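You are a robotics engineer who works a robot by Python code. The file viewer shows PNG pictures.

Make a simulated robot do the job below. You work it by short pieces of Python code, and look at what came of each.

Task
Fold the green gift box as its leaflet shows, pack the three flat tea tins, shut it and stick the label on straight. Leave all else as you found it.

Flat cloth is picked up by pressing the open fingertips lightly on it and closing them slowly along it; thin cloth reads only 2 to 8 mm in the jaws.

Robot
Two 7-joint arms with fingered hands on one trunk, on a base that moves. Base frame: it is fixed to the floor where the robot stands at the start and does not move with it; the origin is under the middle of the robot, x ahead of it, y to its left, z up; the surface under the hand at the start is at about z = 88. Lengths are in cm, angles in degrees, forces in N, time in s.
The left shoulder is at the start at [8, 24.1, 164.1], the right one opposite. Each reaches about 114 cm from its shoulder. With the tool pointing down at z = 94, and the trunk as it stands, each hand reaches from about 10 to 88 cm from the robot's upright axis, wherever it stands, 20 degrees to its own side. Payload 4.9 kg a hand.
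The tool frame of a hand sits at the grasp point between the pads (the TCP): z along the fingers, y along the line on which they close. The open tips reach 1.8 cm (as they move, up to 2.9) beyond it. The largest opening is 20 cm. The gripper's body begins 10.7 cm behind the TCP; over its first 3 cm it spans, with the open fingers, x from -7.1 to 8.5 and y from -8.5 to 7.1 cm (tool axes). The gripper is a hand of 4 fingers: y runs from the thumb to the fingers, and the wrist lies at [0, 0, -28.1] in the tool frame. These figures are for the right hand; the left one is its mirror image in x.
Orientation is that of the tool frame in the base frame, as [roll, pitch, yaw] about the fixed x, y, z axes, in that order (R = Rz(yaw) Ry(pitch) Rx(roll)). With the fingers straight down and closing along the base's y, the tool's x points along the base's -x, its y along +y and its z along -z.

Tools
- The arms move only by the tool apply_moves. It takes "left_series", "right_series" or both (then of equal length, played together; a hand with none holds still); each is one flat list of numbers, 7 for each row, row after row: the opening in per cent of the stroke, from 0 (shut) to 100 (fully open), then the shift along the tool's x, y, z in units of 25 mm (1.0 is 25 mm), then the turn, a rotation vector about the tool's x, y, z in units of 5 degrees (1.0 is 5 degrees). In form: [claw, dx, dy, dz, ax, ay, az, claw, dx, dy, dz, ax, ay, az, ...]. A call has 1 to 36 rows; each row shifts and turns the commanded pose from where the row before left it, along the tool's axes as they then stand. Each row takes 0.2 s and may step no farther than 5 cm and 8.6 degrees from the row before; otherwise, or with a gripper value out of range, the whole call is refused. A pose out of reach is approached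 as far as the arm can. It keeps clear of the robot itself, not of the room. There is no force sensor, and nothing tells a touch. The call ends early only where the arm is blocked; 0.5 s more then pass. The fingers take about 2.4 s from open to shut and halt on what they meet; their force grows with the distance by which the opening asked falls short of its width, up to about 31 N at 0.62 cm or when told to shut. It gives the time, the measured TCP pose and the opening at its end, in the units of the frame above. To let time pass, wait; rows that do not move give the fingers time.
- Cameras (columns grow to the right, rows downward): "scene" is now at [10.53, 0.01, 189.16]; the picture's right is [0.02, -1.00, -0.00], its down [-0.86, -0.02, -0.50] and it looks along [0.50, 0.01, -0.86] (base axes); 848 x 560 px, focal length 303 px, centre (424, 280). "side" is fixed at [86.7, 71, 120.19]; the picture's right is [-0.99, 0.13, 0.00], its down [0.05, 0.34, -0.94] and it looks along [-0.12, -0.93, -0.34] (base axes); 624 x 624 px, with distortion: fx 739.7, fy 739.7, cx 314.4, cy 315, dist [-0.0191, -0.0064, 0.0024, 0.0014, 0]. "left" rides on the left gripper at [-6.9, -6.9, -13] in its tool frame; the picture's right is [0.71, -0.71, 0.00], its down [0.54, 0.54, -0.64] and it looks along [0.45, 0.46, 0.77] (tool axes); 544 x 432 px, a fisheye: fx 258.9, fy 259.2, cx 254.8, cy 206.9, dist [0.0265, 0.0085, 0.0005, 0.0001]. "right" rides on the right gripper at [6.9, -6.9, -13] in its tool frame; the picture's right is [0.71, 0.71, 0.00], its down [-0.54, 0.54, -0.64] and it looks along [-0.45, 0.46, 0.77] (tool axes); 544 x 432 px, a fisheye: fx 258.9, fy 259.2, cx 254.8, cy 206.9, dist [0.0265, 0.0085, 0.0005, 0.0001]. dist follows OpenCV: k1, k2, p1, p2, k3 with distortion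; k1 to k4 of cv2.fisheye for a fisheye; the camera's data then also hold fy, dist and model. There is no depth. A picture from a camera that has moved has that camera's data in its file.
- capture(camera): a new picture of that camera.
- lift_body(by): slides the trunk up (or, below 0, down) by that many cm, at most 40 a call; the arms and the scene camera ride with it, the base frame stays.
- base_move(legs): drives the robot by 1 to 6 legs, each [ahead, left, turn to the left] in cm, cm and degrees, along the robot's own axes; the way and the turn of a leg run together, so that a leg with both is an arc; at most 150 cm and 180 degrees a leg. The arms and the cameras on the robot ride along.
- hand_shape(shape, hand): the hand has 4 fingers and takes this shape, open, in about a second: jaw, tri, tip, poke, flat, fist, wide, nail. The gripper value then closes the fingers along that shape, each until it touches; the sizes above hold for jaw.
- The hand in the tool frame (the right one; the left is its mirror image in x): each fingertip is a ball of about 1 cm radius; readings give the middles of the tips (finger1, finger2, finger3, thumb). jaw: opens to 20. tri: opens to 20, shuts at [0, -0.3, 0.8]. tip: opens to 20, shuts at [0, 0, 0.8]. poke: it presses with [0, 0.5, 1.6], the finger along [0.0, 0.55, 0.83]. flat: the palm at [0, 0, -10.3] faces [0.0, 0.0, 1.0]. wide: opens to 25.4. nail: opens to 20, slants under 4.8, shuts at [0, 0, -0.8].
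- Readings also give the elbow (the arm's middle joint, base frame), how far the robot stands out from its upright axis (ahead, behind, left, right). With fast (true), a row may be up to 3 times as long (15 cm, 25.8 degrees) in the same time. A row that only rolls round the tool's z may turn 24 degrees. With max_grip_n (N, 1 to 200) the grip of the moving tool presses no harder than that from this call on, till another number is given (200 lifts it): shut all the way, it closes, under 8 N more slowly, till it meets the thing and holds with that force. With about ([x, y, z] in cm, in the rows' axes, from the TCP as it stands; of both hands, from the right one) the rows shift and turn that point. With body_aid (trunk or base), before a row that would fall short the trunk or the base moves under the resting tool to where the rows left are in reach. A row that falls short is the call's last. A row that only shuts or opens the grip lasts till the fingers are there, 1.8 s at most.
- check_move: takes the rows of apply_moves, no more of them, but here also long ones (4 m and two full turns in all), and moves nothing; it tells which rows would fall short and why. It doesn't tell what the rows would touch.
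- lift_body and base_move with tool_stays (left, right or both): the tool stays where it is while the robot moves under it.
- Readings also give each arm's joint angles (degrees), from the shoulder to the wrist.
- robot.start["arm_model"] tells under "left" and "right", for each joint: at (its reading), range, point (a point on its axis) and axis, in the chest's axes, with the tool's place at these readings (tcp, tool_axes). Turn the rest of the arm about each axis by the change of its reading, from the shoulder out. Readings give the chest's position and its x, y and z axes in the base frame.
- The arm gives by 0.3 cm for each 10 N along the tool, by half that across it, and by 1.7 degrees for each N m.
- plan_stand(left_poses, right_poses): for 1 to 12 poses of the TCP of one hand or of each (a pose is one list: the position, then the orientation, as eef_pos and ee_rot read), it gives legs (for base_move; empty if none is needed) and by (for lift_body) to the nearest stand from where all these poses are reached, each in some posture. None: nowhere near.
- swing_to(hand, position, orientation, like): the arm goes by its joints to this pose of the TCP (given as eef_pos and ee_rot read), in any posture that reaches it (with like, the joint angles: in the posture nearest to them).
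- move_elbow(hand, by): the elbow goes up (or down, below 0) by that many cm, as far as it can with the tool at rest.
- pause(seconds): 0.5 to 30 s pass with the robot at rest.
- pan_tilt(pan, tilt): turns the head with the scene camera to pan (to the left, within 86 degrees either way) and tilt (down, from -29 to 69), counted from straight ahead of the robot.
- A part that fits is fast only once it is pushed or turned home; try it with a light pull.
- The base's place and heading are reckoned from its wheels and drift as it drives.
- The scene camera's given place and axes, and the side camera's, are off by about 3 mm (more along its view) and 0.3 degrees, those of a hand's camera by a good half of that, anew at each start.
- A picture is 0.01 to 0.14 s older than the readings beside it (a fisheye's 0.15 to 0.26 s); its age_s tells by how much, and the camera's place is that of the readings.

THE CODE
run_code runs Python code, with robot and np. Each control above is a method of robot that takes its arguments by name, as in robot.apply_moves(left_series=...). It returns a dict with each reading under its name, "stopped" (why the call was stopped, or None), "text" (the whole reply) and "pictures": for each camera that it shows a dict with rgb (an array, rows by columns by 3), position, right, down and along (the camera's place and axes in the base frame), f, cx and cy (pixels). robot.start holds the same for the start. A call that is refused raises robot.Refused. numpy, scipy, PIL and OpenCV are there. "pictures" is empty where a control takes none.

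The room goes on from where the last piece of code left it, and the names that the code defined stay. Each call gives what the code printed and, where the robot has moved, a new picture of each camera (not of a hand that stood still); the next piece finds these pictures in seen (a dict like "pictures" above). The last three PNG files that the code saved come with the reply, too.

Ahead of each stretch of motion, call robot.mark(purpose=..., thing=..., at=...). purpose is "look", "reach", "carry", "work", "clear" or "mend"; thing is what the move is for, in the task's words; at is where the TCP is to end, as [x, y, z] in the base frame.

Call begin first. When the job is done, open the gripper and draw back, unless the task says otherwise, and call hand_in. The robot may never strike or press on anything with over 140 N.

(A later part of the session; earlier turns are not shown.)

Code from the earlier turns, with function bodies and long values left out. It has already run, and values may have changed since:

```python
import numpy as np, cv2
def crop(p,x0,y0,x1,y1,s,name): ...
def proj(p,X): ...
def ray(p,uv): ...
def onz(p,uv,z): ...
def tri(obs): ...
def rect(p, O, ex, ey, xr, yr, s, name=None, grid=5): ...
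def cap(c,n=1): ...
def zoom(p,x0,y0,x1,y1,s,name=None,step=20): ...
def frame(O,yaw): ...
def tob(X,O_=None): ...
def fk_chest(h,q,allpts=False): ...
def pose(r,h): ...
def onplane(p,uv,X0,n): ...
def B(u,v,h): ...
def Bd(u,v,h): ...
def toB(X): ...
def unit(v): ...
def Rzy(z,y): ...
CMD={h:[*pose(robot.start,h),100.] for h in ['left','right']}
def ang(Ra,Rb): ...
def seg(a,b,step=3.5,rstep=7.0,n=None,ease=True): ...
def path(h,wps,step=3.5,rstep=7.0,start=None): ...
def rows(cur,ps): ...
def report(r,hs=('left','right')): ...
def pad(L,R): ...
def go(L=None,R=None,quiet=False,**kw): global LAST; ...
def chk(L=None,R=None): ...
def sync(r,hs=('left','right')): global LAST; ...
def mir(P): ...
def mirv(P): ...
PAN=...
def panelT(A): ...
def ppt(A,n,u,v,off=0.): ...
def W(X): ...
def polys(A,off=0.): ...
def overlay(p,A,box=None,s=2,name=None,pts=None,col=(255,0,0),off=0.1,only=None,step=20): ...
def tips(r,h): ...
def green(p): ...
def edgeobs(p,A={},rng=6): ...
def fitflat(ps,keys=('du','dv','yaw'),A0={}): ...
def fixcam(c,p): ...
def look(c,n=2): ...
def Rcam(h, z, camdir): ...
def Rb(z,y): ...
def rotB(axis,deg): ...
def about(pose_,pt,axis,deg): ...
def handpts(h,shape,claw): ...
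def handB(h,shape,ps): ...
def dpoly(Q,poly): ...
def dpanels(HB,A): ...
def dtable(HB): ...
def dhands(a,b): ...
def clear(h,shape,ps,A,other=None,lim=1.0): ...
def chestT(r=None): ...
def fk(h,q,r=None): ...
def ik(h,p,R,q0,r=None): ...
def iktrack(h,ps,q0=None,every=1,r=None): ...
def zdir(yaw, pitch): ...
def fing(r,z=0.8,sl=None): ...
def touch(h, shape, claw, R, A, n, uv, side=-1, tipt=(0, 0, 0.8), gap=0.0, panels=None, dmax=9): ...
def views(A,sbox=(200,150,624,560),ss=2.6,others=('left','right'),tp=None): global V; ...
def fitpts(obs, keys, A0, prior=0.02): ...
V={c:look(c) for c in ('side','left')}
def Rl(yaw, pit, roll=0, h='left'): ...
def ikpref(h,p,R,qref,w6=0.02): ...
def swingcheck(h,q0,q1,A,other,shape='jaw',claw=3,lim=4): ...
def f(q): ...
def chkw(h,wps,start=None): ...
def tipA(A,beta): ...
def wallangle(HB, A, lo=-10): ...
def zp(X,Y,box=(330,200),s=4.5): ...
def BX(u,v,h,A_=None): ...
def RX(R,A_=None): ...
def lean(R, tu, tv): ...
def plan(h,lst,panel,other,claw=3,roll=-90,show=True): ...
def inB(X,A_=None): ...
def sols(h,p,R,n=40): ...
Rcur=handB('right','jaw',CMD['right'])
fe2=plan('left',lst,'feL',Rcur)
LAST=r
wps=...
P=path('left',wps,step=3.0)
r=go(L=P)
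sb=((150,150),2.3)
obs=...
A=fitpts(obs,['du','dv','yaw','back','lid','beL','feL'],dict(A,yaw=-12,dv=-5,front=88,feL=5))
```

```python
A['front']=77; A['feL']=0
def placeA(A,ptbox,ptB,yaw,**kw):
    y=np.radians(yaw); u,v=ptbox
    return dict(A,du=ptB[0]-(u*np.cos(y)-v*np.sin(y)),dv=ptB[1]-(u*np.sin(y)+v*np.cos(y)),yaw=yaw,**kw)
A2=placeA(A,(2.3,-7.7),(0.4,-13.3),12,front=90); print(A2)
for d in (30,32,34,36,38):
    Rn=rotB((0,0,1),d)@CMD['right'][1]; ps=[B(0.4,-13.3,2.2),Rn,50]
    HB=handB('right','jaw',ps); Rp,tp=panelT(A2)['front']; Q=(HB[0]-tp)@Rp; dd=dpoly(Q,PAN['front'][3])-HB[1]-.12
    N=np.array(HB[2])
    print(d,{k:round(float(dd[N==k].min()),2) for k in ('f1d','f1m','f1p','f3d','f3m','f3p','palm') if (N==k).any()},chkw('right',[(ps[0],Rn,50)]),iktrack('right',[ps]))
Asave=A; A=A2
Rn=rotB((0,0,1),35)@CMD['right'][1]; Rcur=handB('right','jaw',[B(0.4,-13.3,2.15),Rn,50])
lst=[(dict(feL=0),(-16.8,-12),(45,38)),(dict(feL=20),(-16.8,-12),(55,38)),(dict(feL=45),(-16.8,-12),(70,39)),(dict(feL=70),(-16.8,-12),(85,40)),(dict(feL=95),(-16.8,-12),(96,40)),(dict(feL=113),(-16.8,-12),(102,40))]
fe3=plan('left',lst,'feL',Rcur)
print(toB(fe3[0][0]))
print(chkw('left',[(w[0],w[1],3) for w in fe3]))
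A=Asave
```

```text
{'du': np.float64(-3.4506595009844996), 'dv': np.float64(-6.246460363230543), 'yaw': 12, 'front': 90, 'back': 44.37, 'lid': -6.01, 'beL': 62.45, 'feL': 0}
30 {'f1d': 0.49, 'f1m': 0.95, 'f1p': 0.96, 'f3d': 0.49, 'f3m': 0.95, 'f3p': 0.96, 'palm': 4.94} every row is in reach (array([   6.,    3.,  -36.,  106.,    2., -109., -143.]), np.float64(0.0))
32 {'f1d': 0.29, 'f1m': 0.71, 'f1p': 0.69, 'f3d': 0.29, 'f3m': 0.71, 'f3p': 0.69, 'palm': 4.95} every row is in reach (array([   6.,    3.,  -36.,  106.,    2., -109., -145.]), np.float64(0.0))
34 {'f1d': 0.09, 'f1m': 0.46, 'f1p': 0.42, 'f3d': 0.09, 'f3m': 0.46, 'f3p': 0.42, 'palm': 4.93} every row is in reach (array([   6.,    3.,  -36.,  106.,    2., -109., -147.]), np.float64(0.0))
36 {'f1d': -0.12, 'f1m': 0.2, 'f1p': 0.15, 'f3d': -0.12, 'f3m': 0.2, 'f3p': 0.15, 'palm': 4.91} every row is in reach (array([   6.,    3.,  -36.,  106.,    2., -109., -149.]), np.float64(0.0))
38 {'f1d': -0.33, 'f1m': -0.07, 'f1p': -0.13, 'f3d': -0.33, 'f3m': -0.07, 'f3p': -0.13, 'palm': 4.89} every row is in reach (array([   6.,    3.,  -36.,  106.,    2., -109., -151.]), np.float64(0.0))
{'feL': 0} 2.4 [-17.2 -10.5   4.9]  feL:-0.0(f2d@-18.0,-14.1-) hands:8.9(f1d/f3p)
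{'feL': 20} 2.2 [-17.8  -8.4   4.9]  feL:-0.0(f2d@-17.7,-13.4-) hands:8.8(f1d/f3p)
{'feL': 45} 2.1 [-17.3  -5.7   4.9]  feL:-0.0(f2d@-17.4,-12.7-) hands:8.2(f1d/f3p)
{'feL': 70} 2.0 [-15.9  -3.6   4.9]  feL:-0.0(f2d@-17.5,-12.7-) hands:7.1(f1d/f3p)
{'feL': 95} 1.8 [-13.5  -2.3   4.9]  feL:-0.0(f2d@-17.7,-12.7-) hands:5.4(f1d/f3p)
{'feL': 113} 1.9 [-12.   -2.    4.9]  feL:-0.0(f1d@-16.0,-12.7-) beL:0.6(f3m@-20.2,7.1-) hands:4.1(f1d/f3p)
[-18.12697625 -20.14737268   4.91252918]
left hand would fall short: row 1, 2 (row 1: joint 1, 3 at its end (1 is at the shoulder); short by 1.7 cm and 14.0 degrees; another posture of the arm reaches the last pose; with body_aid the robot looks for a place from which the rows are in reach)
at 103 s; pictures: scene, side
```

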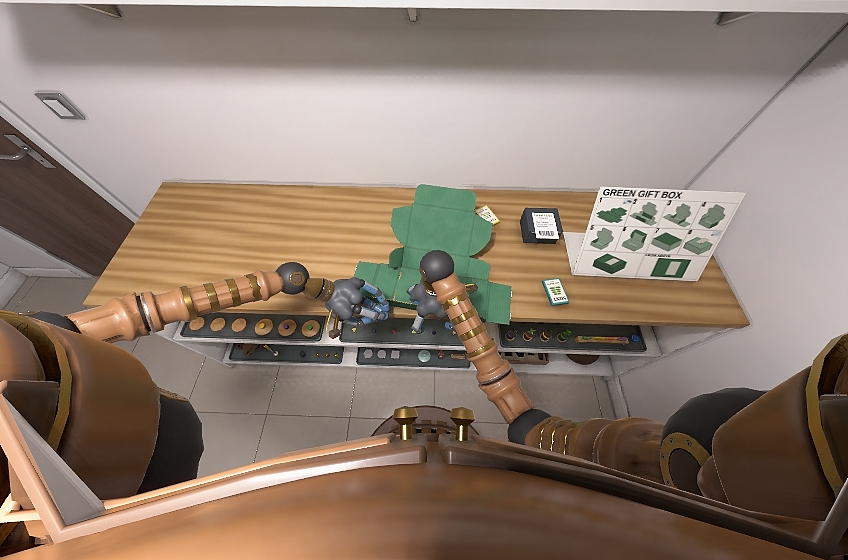

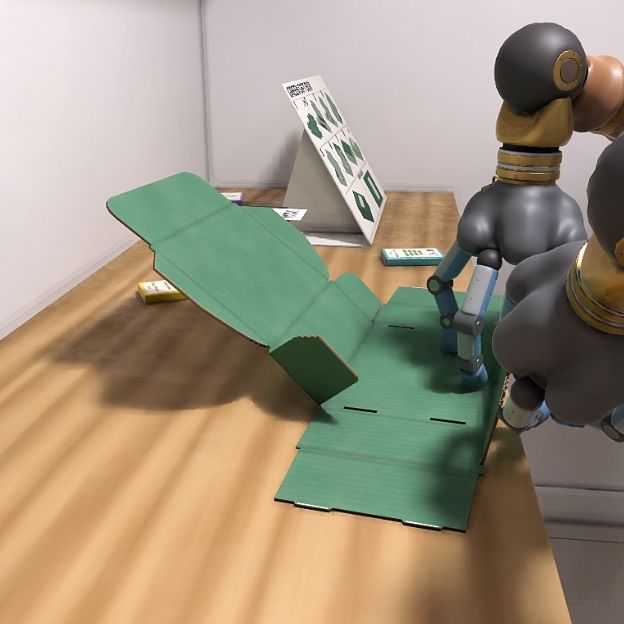

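```python
Asave=A; A=A2
for yw in (60,66,72):
    lst=[(dict(feL=0),(-16.3,-11.6),(yw,38)),(dict(feL=20),(-16.5,-11.7),(yw+4,38)),(dict(feL=45),(-16.8,-12),(78,39)),(dict(feL=70),(-16.8,-12),(88,40)),(dict(feL=95),(-16.8,-12),(96,40)),(dict(feL=113),(-16.8,-12),(102,40))]
    fe3=plan('left',lst,'feL',Rcur,show=(yw==66))
    pre=[fe3[0][0]+Bd(0.2,-1.0,0),fe3[0][1],3]
    print(yw,toB(pre[0]).round(1),chkw('left',[pre]+[(w[0],w[1],3) for w in fe3]))
    if yw==66: keep3=(pre,fe3)
A=Asave
pre,fe3=keep3
n=8
PR=path('right',[(B(0.3,-13.35,1.9),rotB((0,0,1),5)@CMD['right'][1],50,dict(n=1)),(B(0.4,-13.3,1.9),rotB((0,0,1),31)@CMD['right'][1],50,dict(n=6)),(B(0.4,-13.3,1.3),Rn,50,dict(n=1))])
PL=path('left',[(pre[0],pre[1],3,dict(n=5)),(pre[0],pre[1],3,dict(n=3))])
for i in range(n):
    d=ang(PR[i][1],CMD['right'][1]); yaw=max(-8.9,12-(35-d))
    Ai=placeA(A,(2.3,-7.7),(0.4,-13.3),yaw,front=88)
    print(i,round(d),round(yaw),clear('left','jaw',PL[i],Ai,handB('right','jaw',PR[i]),2))
```

```text
60 [-17.5 -21.3   4.5] left hand would fall short: row 1, 2 (row 1: joint 1, 3 at its end (1 is at the shoulder); short by 0.9 cm and 5.0 degrees; another posture of the arm reaches the last pose; with body_aid the robot looks for a place from which the rows are in reach)
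{'feL': 0} 2.8 [-16.9 -10.8   4.5]  feL:-0.0(f2m@-17.3,-14.4-) hands:9.1(f1d/f3p)
{'feL': 20} 2.6 [-17.7  -8.7   4.6]  feL:-0.0(f2d@-17.6,-13.8-) hands:9.1(f1d/f3p)
{'feL': 45} 2.2 [-17.4  -5.7   4.9]  feL:-0.0(f2d@-17.7,-13.4-) hands:8.5(f1d/f3p)
{'feL': 70} 2.0 [-15.9  -3.5   4.9]  feL:-0.0(f2d@-17.5,-12.7-) hands:7.2(f1d/f3p)
{'feL': 95} 1.8 [-13.5  -2.3   4.9]  feL:-0.0(f2d@-17.7,-12.7-) hands:5.4(f1d/f3p)
{'feL': 113} 1.9 [-12.   -2.    4.9]  feL:-0.0(f1d@-16.0,-12.7-) beL:0.6(f3m@-20.2,7.1-) hands:4.1(f1d/f3p)
66 [-17.5 -21.3   4.5] every row is in reach
72 [-17.5 -21.4   4.5] every row is in reach
0 5 -9  front:1.9(f2m@-13.4,-14.9-) feL:1.3(f2m@-13.4,-14.9-) hands:7.5(f2d/f3p)
1 9 -9  hands:8.2(f2d/f3p)
2 14 -9  hands:9.0(f2d/f3p)
3 18 -5  hands:9.8(f2d/f3p)
4 22 -1  hands:10.6(f2d/f3p)
5 27 4  hands:10.2(f2d/f3p)
6 31 8  hands:9.8(f2d/f3p)
7 35 12  feL:0.7(f2m@-17.3,-14.5-) hands:9.3(f2d/f3p)
at 103 s; pictures: scene, side
```

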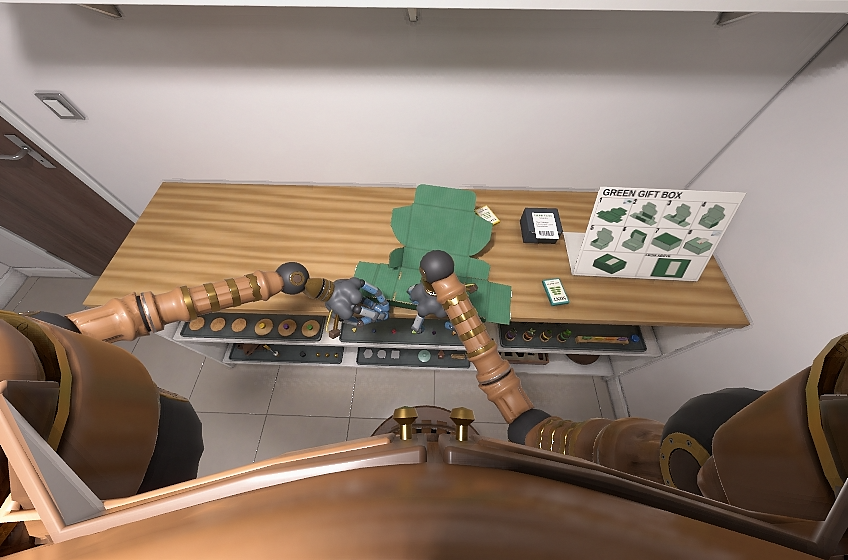

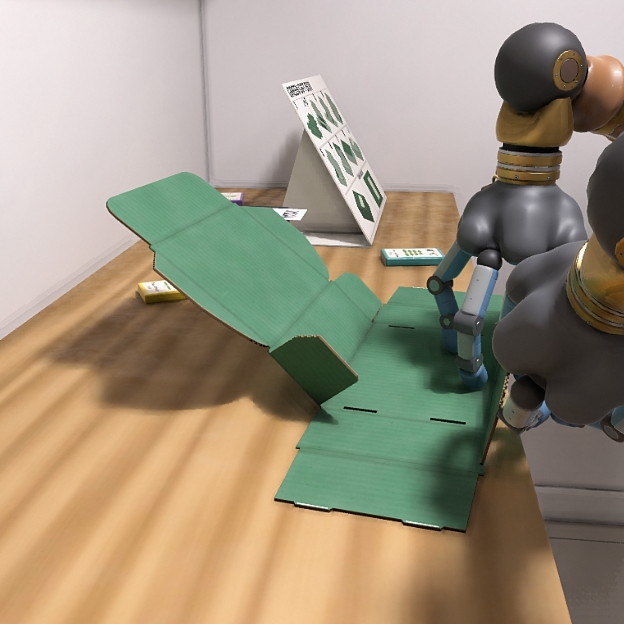

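```python
robot.mark(purpose='mend',thing='gift box blank, turned back and wedged',at=list(PR[-1][0]))
r=go(L=PL,R=PR)
A=dict(A2)
views(A,(150,150,624,560),2.3)
```

```text
left tcp [-17.63 -21.39   4.63] err [-0.12 -0.06  0.12] rot err 0.9 gap 0.68 jaw q [106.7, 59.0, -146.9, 122.3, 55.9, -20.9, 12.8]
right tcp [  0.47 -12.81   2.18] err [0.07 0.49 0.88] rot err 1.9 gap 9.94 jaw q [5.4, 2.0, -35.3, 107.8, 1.1, -107.5, -148.7]
t 105.0 stopped None chest [10.32, 15.76, 152.92]
at 105 s; pictures: scene, right, left, side, a.png, b.png, c.png
```

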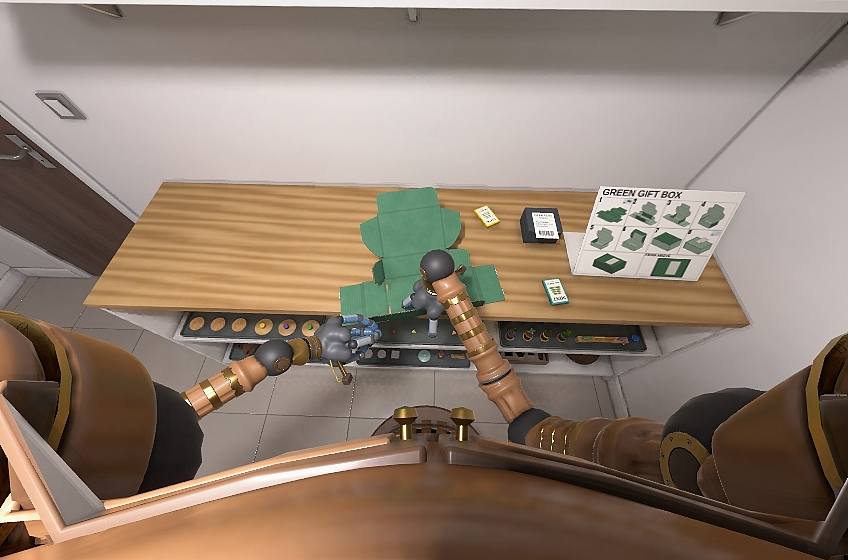

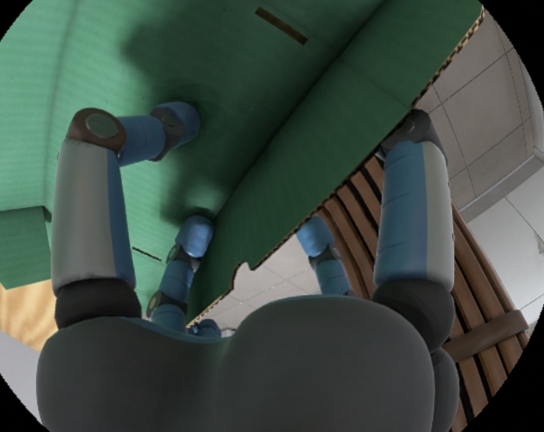

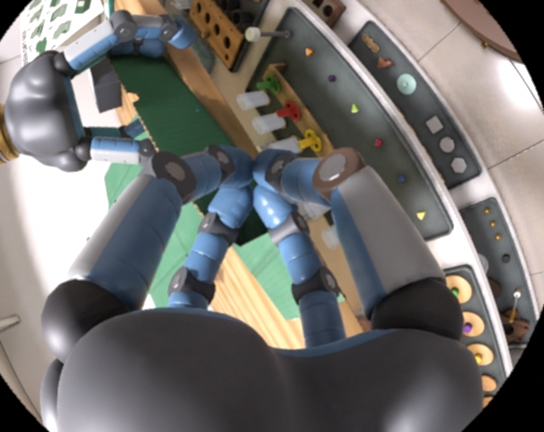

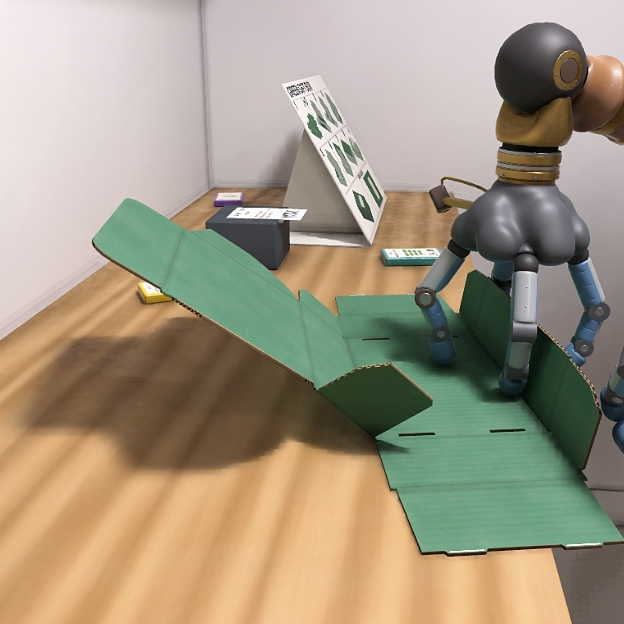

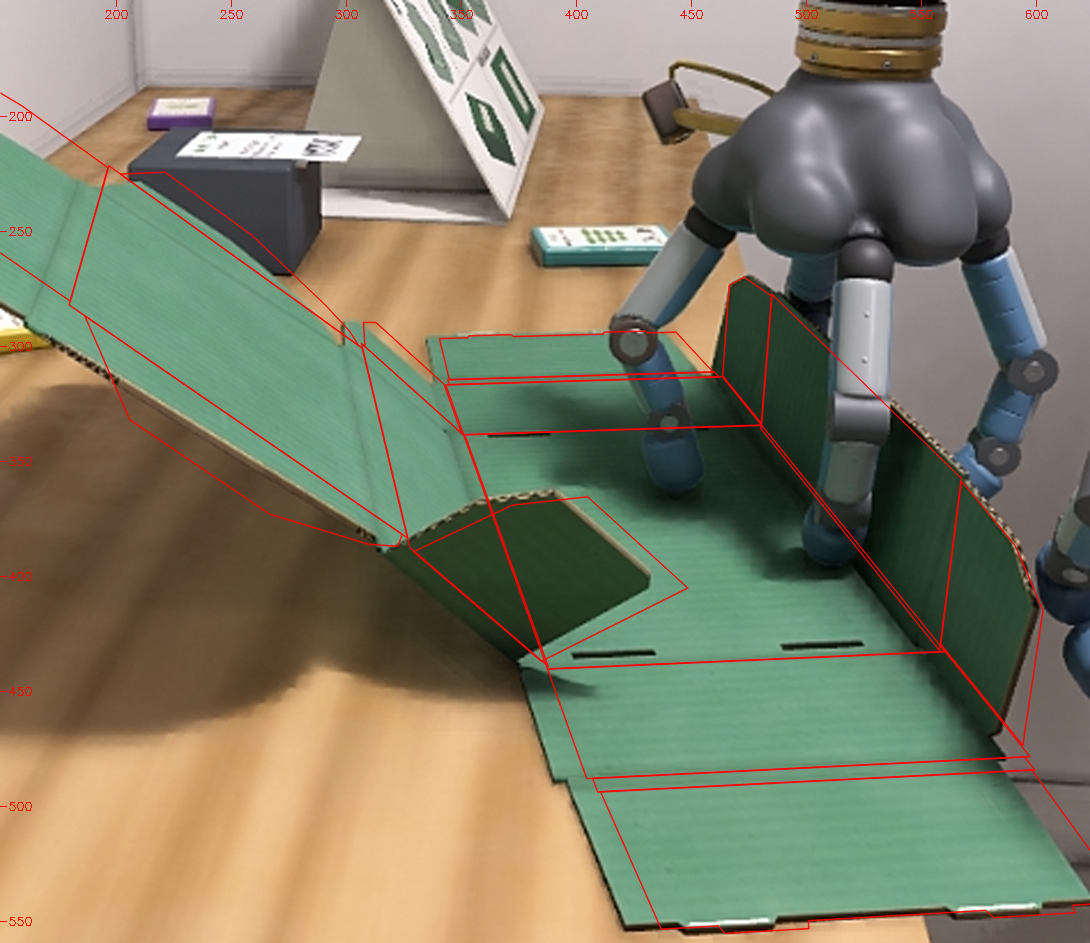

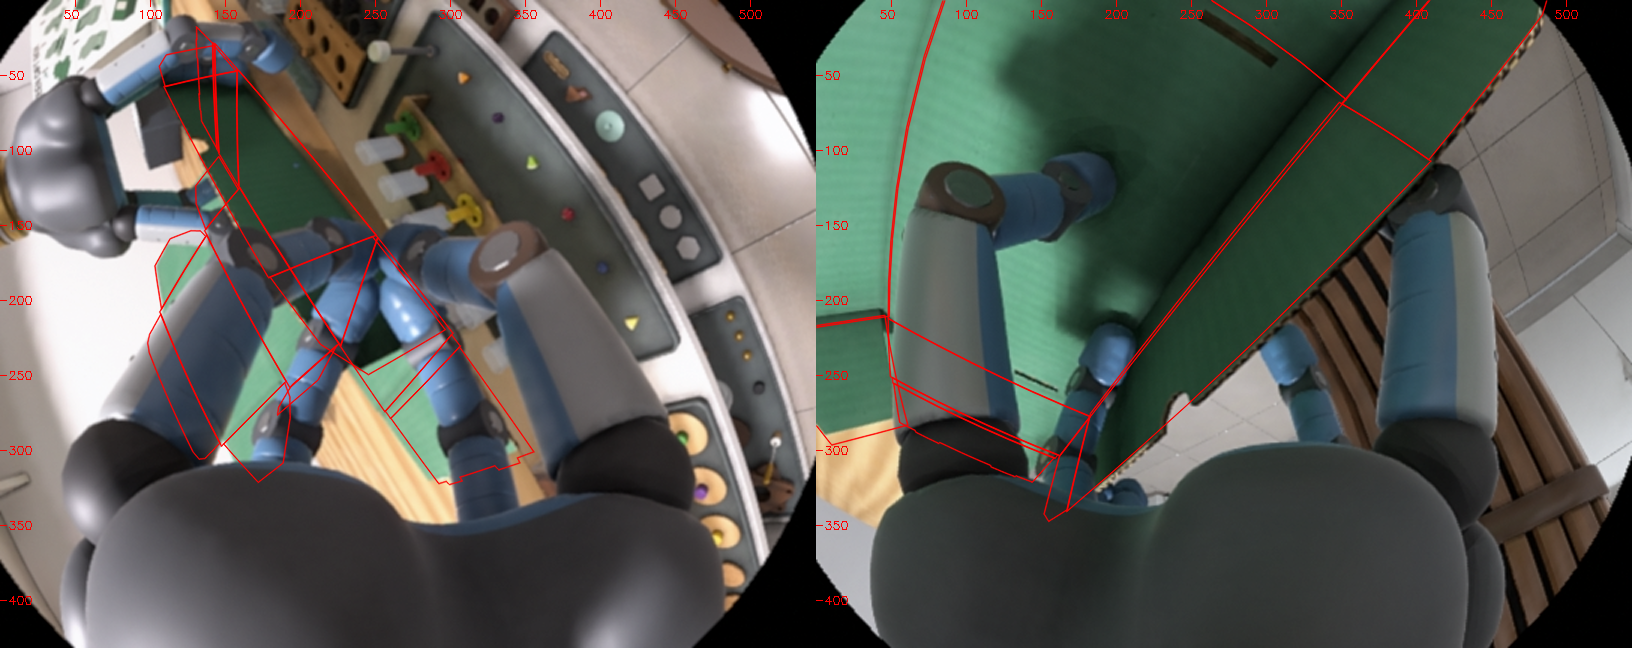

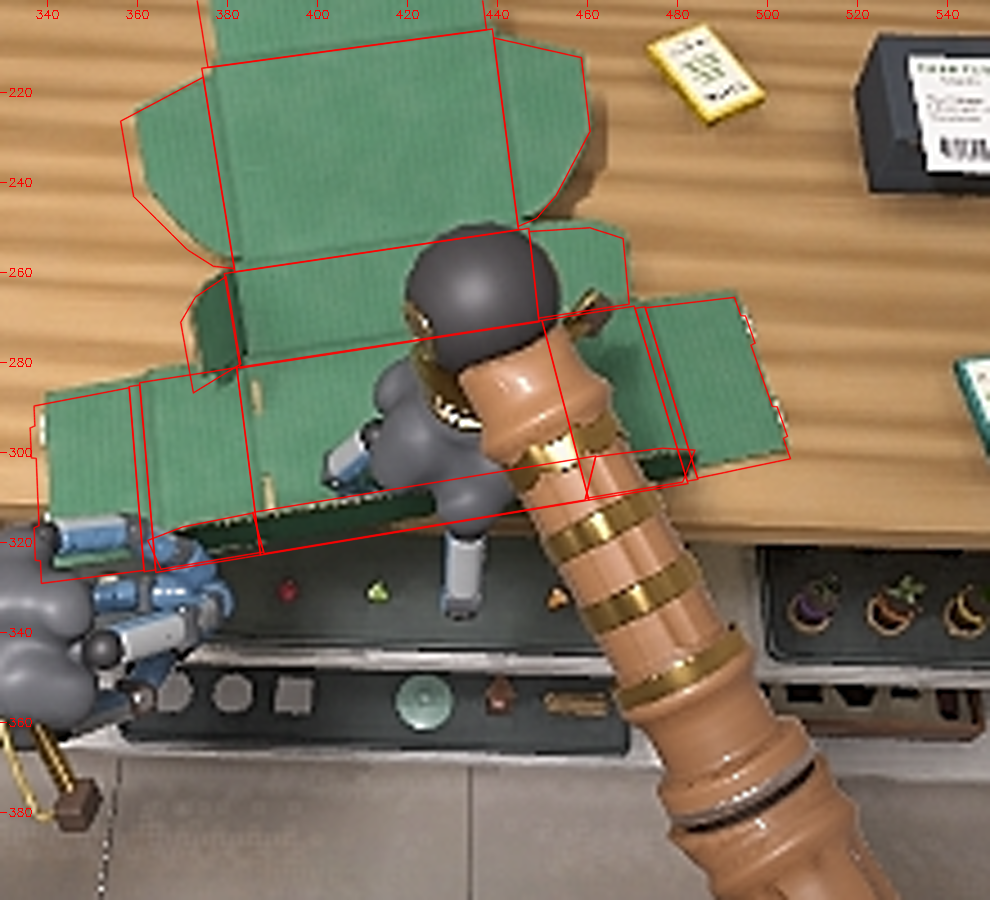

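```python
obs=[(V['side'],'iL',(-27.1,7.1),zp(624,927,*sb)),(V['side'],'base',(-11.25,4.05),zp(613,654,*sb)),(V['side'],'base',(-11.25,-4.05),zp(822,645,*sb)),(V['side'],'base',(11.25,4.05),zp(520,435,*sb)),
(V['scene'],'iL',(-27.1,7.1),zp(46,393)),(V['scene'],'iR',(27.1,-7.1),zp(789,455)),(V['scene'],'iR',(27.1,7.1),zp(735,292)),
(V['side'],'back',(-11.6,15.05),zp(383,548,*sb)),(V['side'],'beL',(-18.8,8),zp(648,588,*sb)),(V['side'],'beL',(-18.8,13.2),zp(556,492,*sb)),(V['side'],'lid',(10.8,30.05),zp(80,182,*sb)),(V['side'],'feL',(-18.8,-8),zp(998,732,*sb)),(V['side'],'feL',(-18.8,-13.2),zp(1036,603,*sb))]
A=fitpts(obs,['du','dv','yaw','back','lid','beL','front'],dict(A,front=84)); print(A)
Rcur=handB('right','jaw',[*pose(LAST,'right'),50]); print(clear('right','jaw',[*pose(LAST,'right'),50],A))
Akeep=dict(A); A=dict(A,yaw=A['yaw']-2)
lst=[(dict(front=88,feL=0),(-16.6,-11.6),(68,38)),(dict(front=92,feL=20),(-16.7,-11.7),(71,38)),(dict(front=92,feL=45),(-16.8,-12),(78,39)),(dict(front=90,feL=70),(-16.8,-12),(88,40)),(dict(front=88,feL=95),(-16.8,-12),(96,40)),(dict(front=85,feL=113),(-16.8,-12),(102,40))]
fe3=plan('left',lst,'feL',Rcur); A=Akeep
print(chkw('left',[(w[0],w[1],3) for w in fe3]))
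P=path('left',[(w[0],w[1],3) for w in fe3[:3]],step=1.6)
robot.mark(purpose='work',thing='front left ear of the gift box',at=list(fe3[-1][0]))
r=go(L=P); report(r,['right'])
views(dict(A,front=90,feL=45),(150,150,624,560),2.3)
```

```text
resid [ 0.4 -2.2  0.4 -0.3 -0.6 -0.1  0.1 -0.  -1.2  0.3  0.8 -1.2  0.6 -0.6
 -1.2 -0.9  3.5 -1.2 -1.2  1.6 -0.3 -0.2 -1.   3.1 -0.1  1. ]
{'du': -3.14, 'dv': -5.36, 'yaw': 11.72, 'front': 81.87, 'back': 43.33, 'lid': -8.36, 'beL': 61.29, 'feL': 0}
 base:0.1(f3d@-3.9,-6.8+) front:-0.2(f1p@9.9,-15.0-) feR:0.7(f1p@9.9,-15.0-) table:0.2(f1d)
{'front': 88, 'feL': 0} 3.0 [-17.2 -11.1   4.4]  feL:-0.0(f2m@-17.6,-14.4-) hands:9.3(f1d/f3p)
{'front': 92, 'feL': 20} 2.5 [-17.9  -8.4   4.6]  feL:-0.0(f2d@-17.7,-13.9-) hands:9.1(f1d/f3p)
{'front': 92, 'feL': 45} 2.2 [-17.4  -5.6   4.8]  feL:-0.0(f2d@-17.7,-13.5-) hands:8.5(f1d/f3p)
{'front': 90, 'feL': 70} 2.0 [-15.9  -3.5   4.9]  feL:-0.0(f2d@-17.5,-12.7-) hands:7.4(f1d/f3p)
{'front': 88, 'feL': 95} 1.8 [-13.5  -2.5   5.1]  feL:-0.0(f2d@-17.7,-12.7-) hands:5.5(f1d/f3p)
{'front': 85, 'feL': 113} 1.9 [-11.9  -2.4   5.4]  feL:-0.0(f1d@-16.1,-12.8-) beL:1.0(f3m@-20.7,7.0-) hands:4.1(f1d/f3p)
every row is in reach
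left tcp [-19.16 -13.73   4.96] err [0.23 0.06 0.11] rot err 0.7 gap 0.71 jaw q [66.5, 79.7, -146.7, 111.2, 30.6, 5.8, 61.9]
t 107.3 stopped None chest [10.49, 15.62, 153.09]
right tcp [  0.51 -12.97   2.21] err [0.11 0.33 0.91] rot err 1.7 gap 9.9 jaw q [5.5, 1.9, -35.1, 107.9, 1.5, -107.6, -148.9]
t 107.3 stopped None chest [10.49, 15.62, 153.09]
at 107 s; pictures: scene, left, side, a.png, b.png, c.png
```

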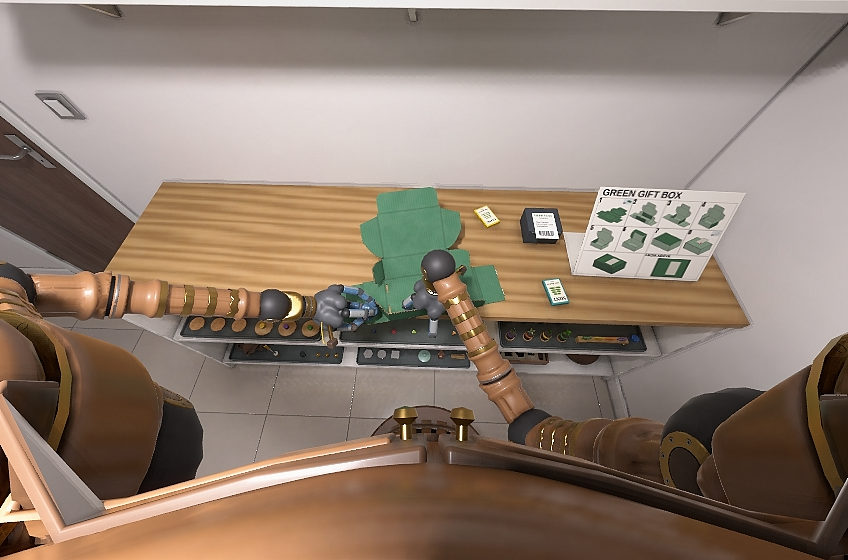

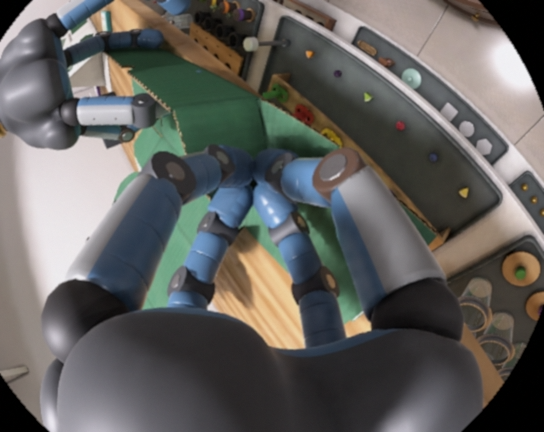

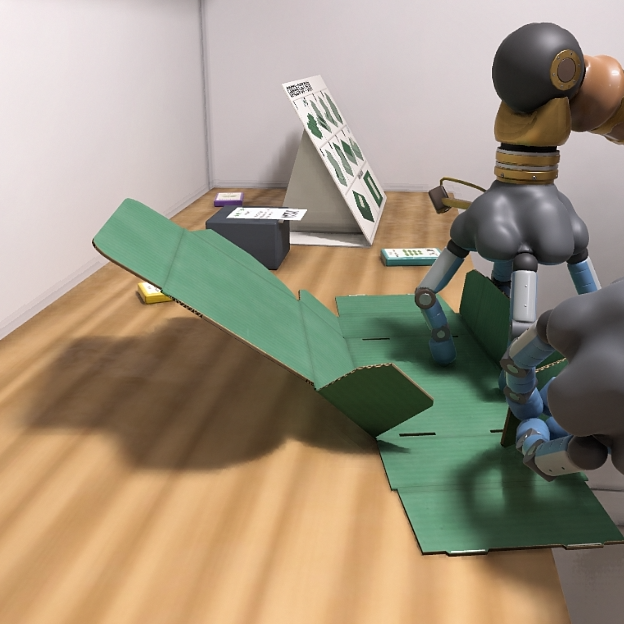

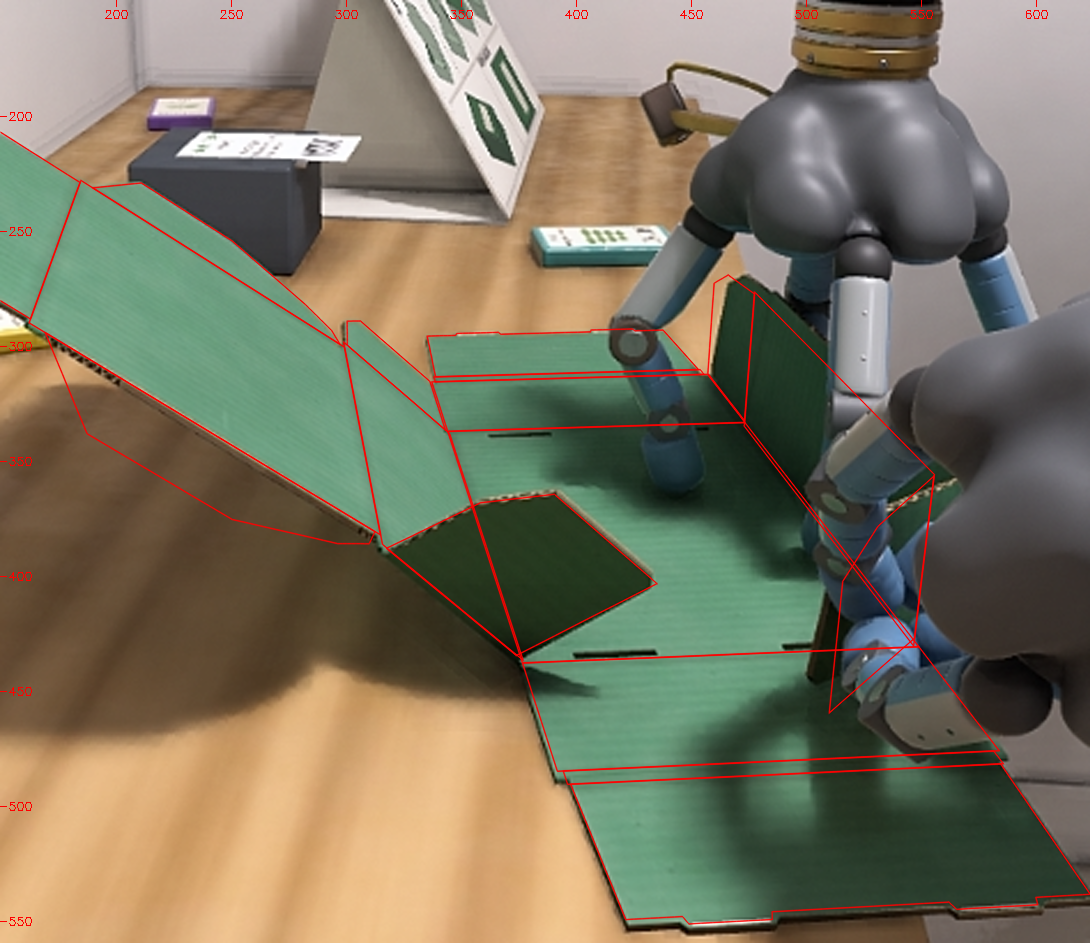

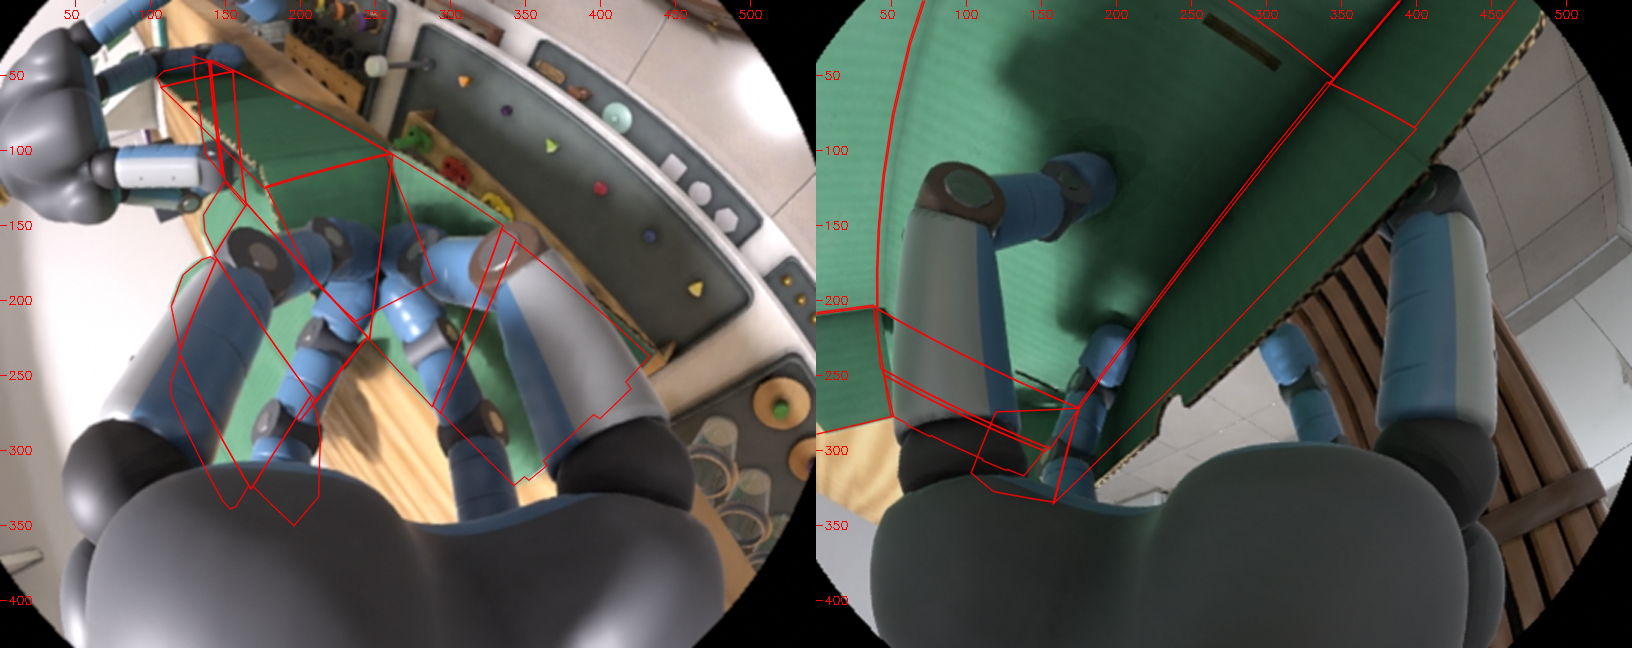

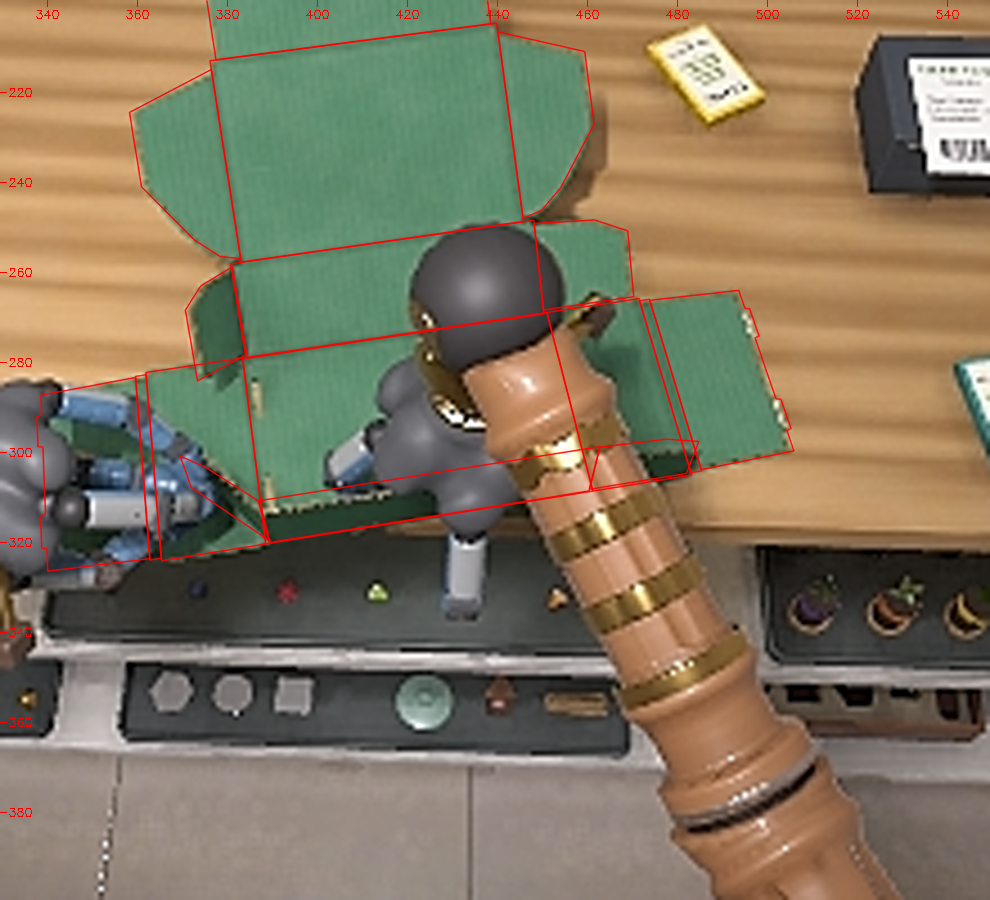

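```python
A['front']=82
lst=[(dict(feL=72),(-16.8,-12),(88,42)),(dict(feL=95),(-16.8,-12),(96,43)),(dict(feL=113),(-16.8,-12),(102,43))]
fe4=plan('left',lst,'feL',Rcur)
A['feL']=62
sw=plan('left',[(dict(sL=0),(-25.5,-6.6),(76,8)),(dict(sL=10),(-25,-6.3),(76,8)),(dict(sL=22),(-24.8,-5.6),(77,11)),(dict(sL=36),(-24,-3.5),(84,16)),(dict(sL=55,beL=70,feL=70),(-23,-1),(88,18)),(dict(sL=80,beL=85,feL=85),(-22,0),(90,20)),(dict(sL=100,beL=100,feL=100),(-21.5,0),(90,22))],'iL',Rcur)
out=[(BX(-15,-0.5,5.6),fe4[-1][1],3),(BX(-22,-1.5,6),RX(Rl(95,35,-90)),3),(BX(-31,-7,3.5),RX(Rl(85,20,-90)),3),(BX(-30.5,-9.5,-3.3),sw[0][1],3)]
print(chkw('left',[(w[0],w[1],3) for w in fe4]+out+[(w[0],w[1],3) for w in sw]))
q=np.array(LAST['left_joint angles'],float)
for w in path('left',[(w[0],w[1],3) for w in fe4]+out+[(w[0],w[1],3) for w in sw]):
    q,e=ik('left',w[0],w[1],q); print(inB(w[0]).round(1),q.round(0),round(e,2))
```

```text
{'feL': 72} 2.0 [-15.8  -4.    5.5]  feL:-0.0(f2d@-17.6,-12.5-) hands:6.8(f1d/f3p)
{'feL': 95} 1.8 [-13.6  -2.9   5.7]  feL:-0.0(f2d@-17.8,-12.5-) hands:5.0(f1d/f3p)
{'feL': 113} 1.9 [-11.9  -2.7   5.7]  feL:-0.0(f1d@-16.1,-12.8-) hands:3.7(f1d/f3p)
{'sL': 0} 3.4 [-26.3  -6.8  -3.2]  iL:-0.0(f2m@-27.5,-4.9-) hands:18.9(f1d/f3m)
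{'sL': 10} 3.1 [-26.1  -6.5  -0.5]  iL:-0.0(f2m@-27.4,-4.6-) hands:18.1(f1d/f3m)
{'sL': 22} 2.8 [-25.7  -5.8   2.5]  iL:-0.0(f1d@-26.0,-7.5-) hands:16.9(f1d/f3p)
{'sL': 36} 2.6 [-24.   -3.6   5.3]  iL:-0.0(f1m@-27.3,-6.2-) hands:15.0(f1d/f3p)
{'sL': 55, 'beL': 70, 'feL': 70} 1.9 [-20.6  -1.    8.4]  iL:-0.0(f1d@-23.5,-1.9-) hands:12.3(f1d/f3p)
{'sL': 80, 'beL': 85, 'feL': 85} 1.6 [-16.    0.   10.1]  iL:-0.0(f1d@-22.8,-0.9-) hands:8.9(f1d/f3p)
{'sL': 100, 'beL': 100, 'feL': 100} 1.4 [-12.3  -0.   10.2]  sL:0.9(f3d@-20.6,0.9-) pL:0.5(f3d@-20.6,0.9-) iL:-0.0(f1d@-22.4,-0.9-) hands:6.2(f1d/f3p)
every row is in reach
[-16.7  -4.5   5.2] [  62.   82. -146.  110.   23.    7.   71.] 0.0
[-15.8  -4.    5.5] [  58.   84. -146.  109.   16.    8.   80.] 0.0
[-14.7  -3.5   5.6] [  54.   85. -146.  107.   11.   11.   86.] 0.0
[-13.6  -2.9   5.7] [  50.   86. -146.  105.    7.   13.   90.] 0.0
[-11.9  -2.7   5.7] [  46.   86. -146.  102.    4.   18.   92.] 0.0
[-13.5  -1.6   5.6] [  47.   87. -146.  100.    2.   20.   93.] 0.0
[-15.   -0.5   5.6] [  48.   87. -146.   98.    1.   23.   94.] 0.0
[-17.3  -0.8   5.7] [  53.   85. -146.   98.    1.   25.   92.] 0.0
[-19.7  -1.2   5.9] [  57.   84. -146.   98.    1.   27.   90.] 0.0
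[-22.   -1.5   6. ] [  62.   83. -146.   97.    1.   30.   88.] 0.0
[-24.2  -2.9   5.4] [  67.   80. -146.   95.    1.   34.   85.] 0.0
[-26.5  -4.3   4.8] [  73.   77. -146.   93.    0.   38.   82.] 0.0
[-28.8  -5.6   4.1] [  78.   74. -146.   91.   -1.   42.   81.] 0.0
[-31.   -7.    3.5] [  83.   71. -146.   88.   -3.   48.   80.] 0.0
[-30.8  -7.8   1.2] [  86.   66. -146.   83.   -3.   51.   77.] 0.0
[-30.7  -8.7  -1. ] [  89.   60. -146.   77.   -3.   56.   75.] 0.0
[-30.5  -9.5  -3.3] [  91.   55. -146.   70.   -2.   61.   73.] 0.0
[-28.4  -8.1  -3.3] [  90.   54. -145.   71.   -2.   59.   73.] 0.0
[-26.3  -6.8  -3.2] [  88.   53. -144.   72.   -2.   57.   74.] 0.0
[-26.1  -6.5  -0.5] [  89.   56. -144.   77.   -1.   54.   75.] 0.0
[-25.7  -5.8   2.5] [  88.   61. -144.   85.   -1.   48.   77.] 0.0
[-24.8  -4.7   3.9] [  84.   64. -143.   87.   -2.   46.   80.] 0.0
[-24.   -3.6   5.3] [  80.   67. -142.   89.   -2.   44.   83.] 0.0
[-22.3  -2.3   6.9] [  77.   69. -140.   91.   -2.   43.   85.] 0.0
[-20.6  -1.    8.4] [  74.   71. -139.   92.   -2.   41.   87.] 0.0
[-18.3  -0.5   9.2] [  71.   72. -138.   94.   -2.   39.   88.] 0.0
[-16.    0.   10.1] [  68.   73. -137.   95.   -1.   36.   89.] 0.0
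[-14.1   0.   10.1] [  67.   73. -137.   96.   -1.   33.   90.] 0.0
[-12.3  -0.   10.2] [  65.   73. -137.   98.   -1.   30.   91.] 0.0
at 107 s; pictures: scene, side
```

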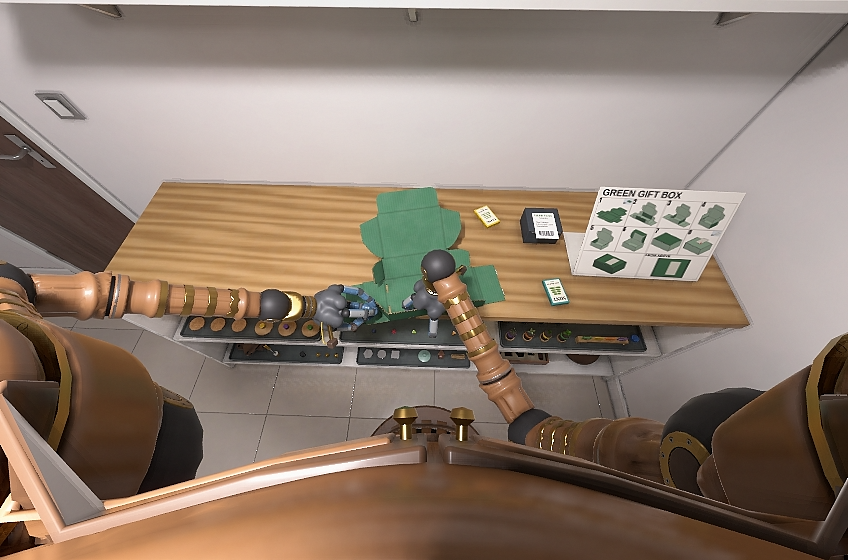

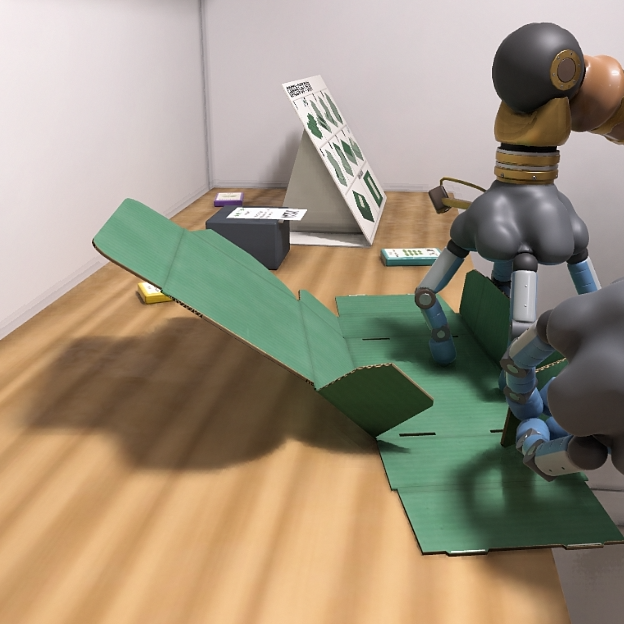

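```python
P1=path('left',[(w[0],w[1],3) for w in fe4],step=1.6); P1+= [P1[-1]]*8
out=[(BX(-14.8,0,5.8),fe4[-1][1],3),(BX(-22,-1,6),RX(Rl(95,35,-90)),3),(BX(-31,-7.5,3.8),RX(Rl(85,20,-90)),3),(BX(-31,-10,-3.6),sw[0][1],3),(sw[0][0]+Bd(0,0,-0.9),sw[0][1],3)]
P2=path('left',out,start=P1[-1])
for w in P2: print(inB(w[0]).round(1),clear('left','jaw',w,A,Rcur,1.5))
```

```text
[-13.4  -1.3   5.7]  feL:-1.0(thd@-18.0,-11.5+) beL:0.9(f3m@-20.6,6.9-) hands:5.5(f1d/f3p)
[-14.8   0.    5.8]  feL:-0.2(thd@-19.7,-11.2+) beL:0.5(f3d@-20.1,6.8-) hands:7.4(f1d/f3p)
[-17.2  -0.3   5.9]  feL:0.1(f1d@-19.9,-12.7-) hands:9.4(f1d/f3p)
[-19.6  -0.7   5.9]  hands:11.4(f1d/f3p)
[-22.  -1.   6.]  hands:13.5(f1d/f3p)
[-24.2  -2.6   5.5]  hands:15.4(f1d/f3p)
[-26.5  -4.3   4.9]  hands:17.5(f1d/f3p)
[-28.7  -5.9   4.3]  hands:19.7(f1d/f3p)
[-31.   -7.5   3.8]  hands:22.0(f1d/f3p)
[-31.   -8.3   1.3]  hands:22.5(f1d/f3p)
[-31.   -9.2  -1.1]  hands:23.2(f1d/f3m)
[-31.  -10.   -3.6]  hands:23.9(f1d/f3m)
[-28.6  -8.4  -3.9]  hands:21.5(f1d/f3m)
[-26.3  -6.8  -4.1]  iL:0.6(f2m@-28.4,-4.8-) hands:19.2(f1d/f3m)
at 107 s; pictures: none, as the robot has not moved
```

```python
robot.mark(purpose='work',thing='front left ear of the gift box',at=list(P1[-1][0]))
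r=go(L=P1)
s1=look('side'); s2=look('scene')
robot.mark(purpose='reach',thing='left side wall of the gift box',at=list(P2[-1][0]))
r=go(L=P2); report(r,['right'])
views(A,(150,150,624,560),2.3)
overlay(s1,dict(A,feL=113),(150,150,624,560),1.5,'b.png',step=50);
```

```text
left tcp [-14.15 -10.41   5.84] err [ 0.14 -0.    0.14] rot err 1.0 gap 0.72 jaw q [45.3, 87.6, -146.8, 102.9, 5.5, 17.8, 90.2]
t 110.2 stopped None chest [10.49, 15.66, 152.71]
left tcp [-27.4  -17.05  -3.92] err [0.08 0.3  0.2 ] rot err 0.9 gap 0.72 jaw q [88.6, 51.3, -142.6, 69.8, -4.7, 58.5, 75.2]
t 113.5 stopped None chest [10.35, 15.73, 152.84]
right tcp [  0.49 -12.96   2.23] err [0.09 0.34 0.93] rot err 1.9 gap 9.97 jaw q [5.5, 2.0, -35.1, 108.0, 1.6, -107.6, -148.7]
t 113.5 stopped None chest [10.35, 15.73, 152.84]
at 113 s; pictures: scene, left, side, a.png, c.png, b.png
```

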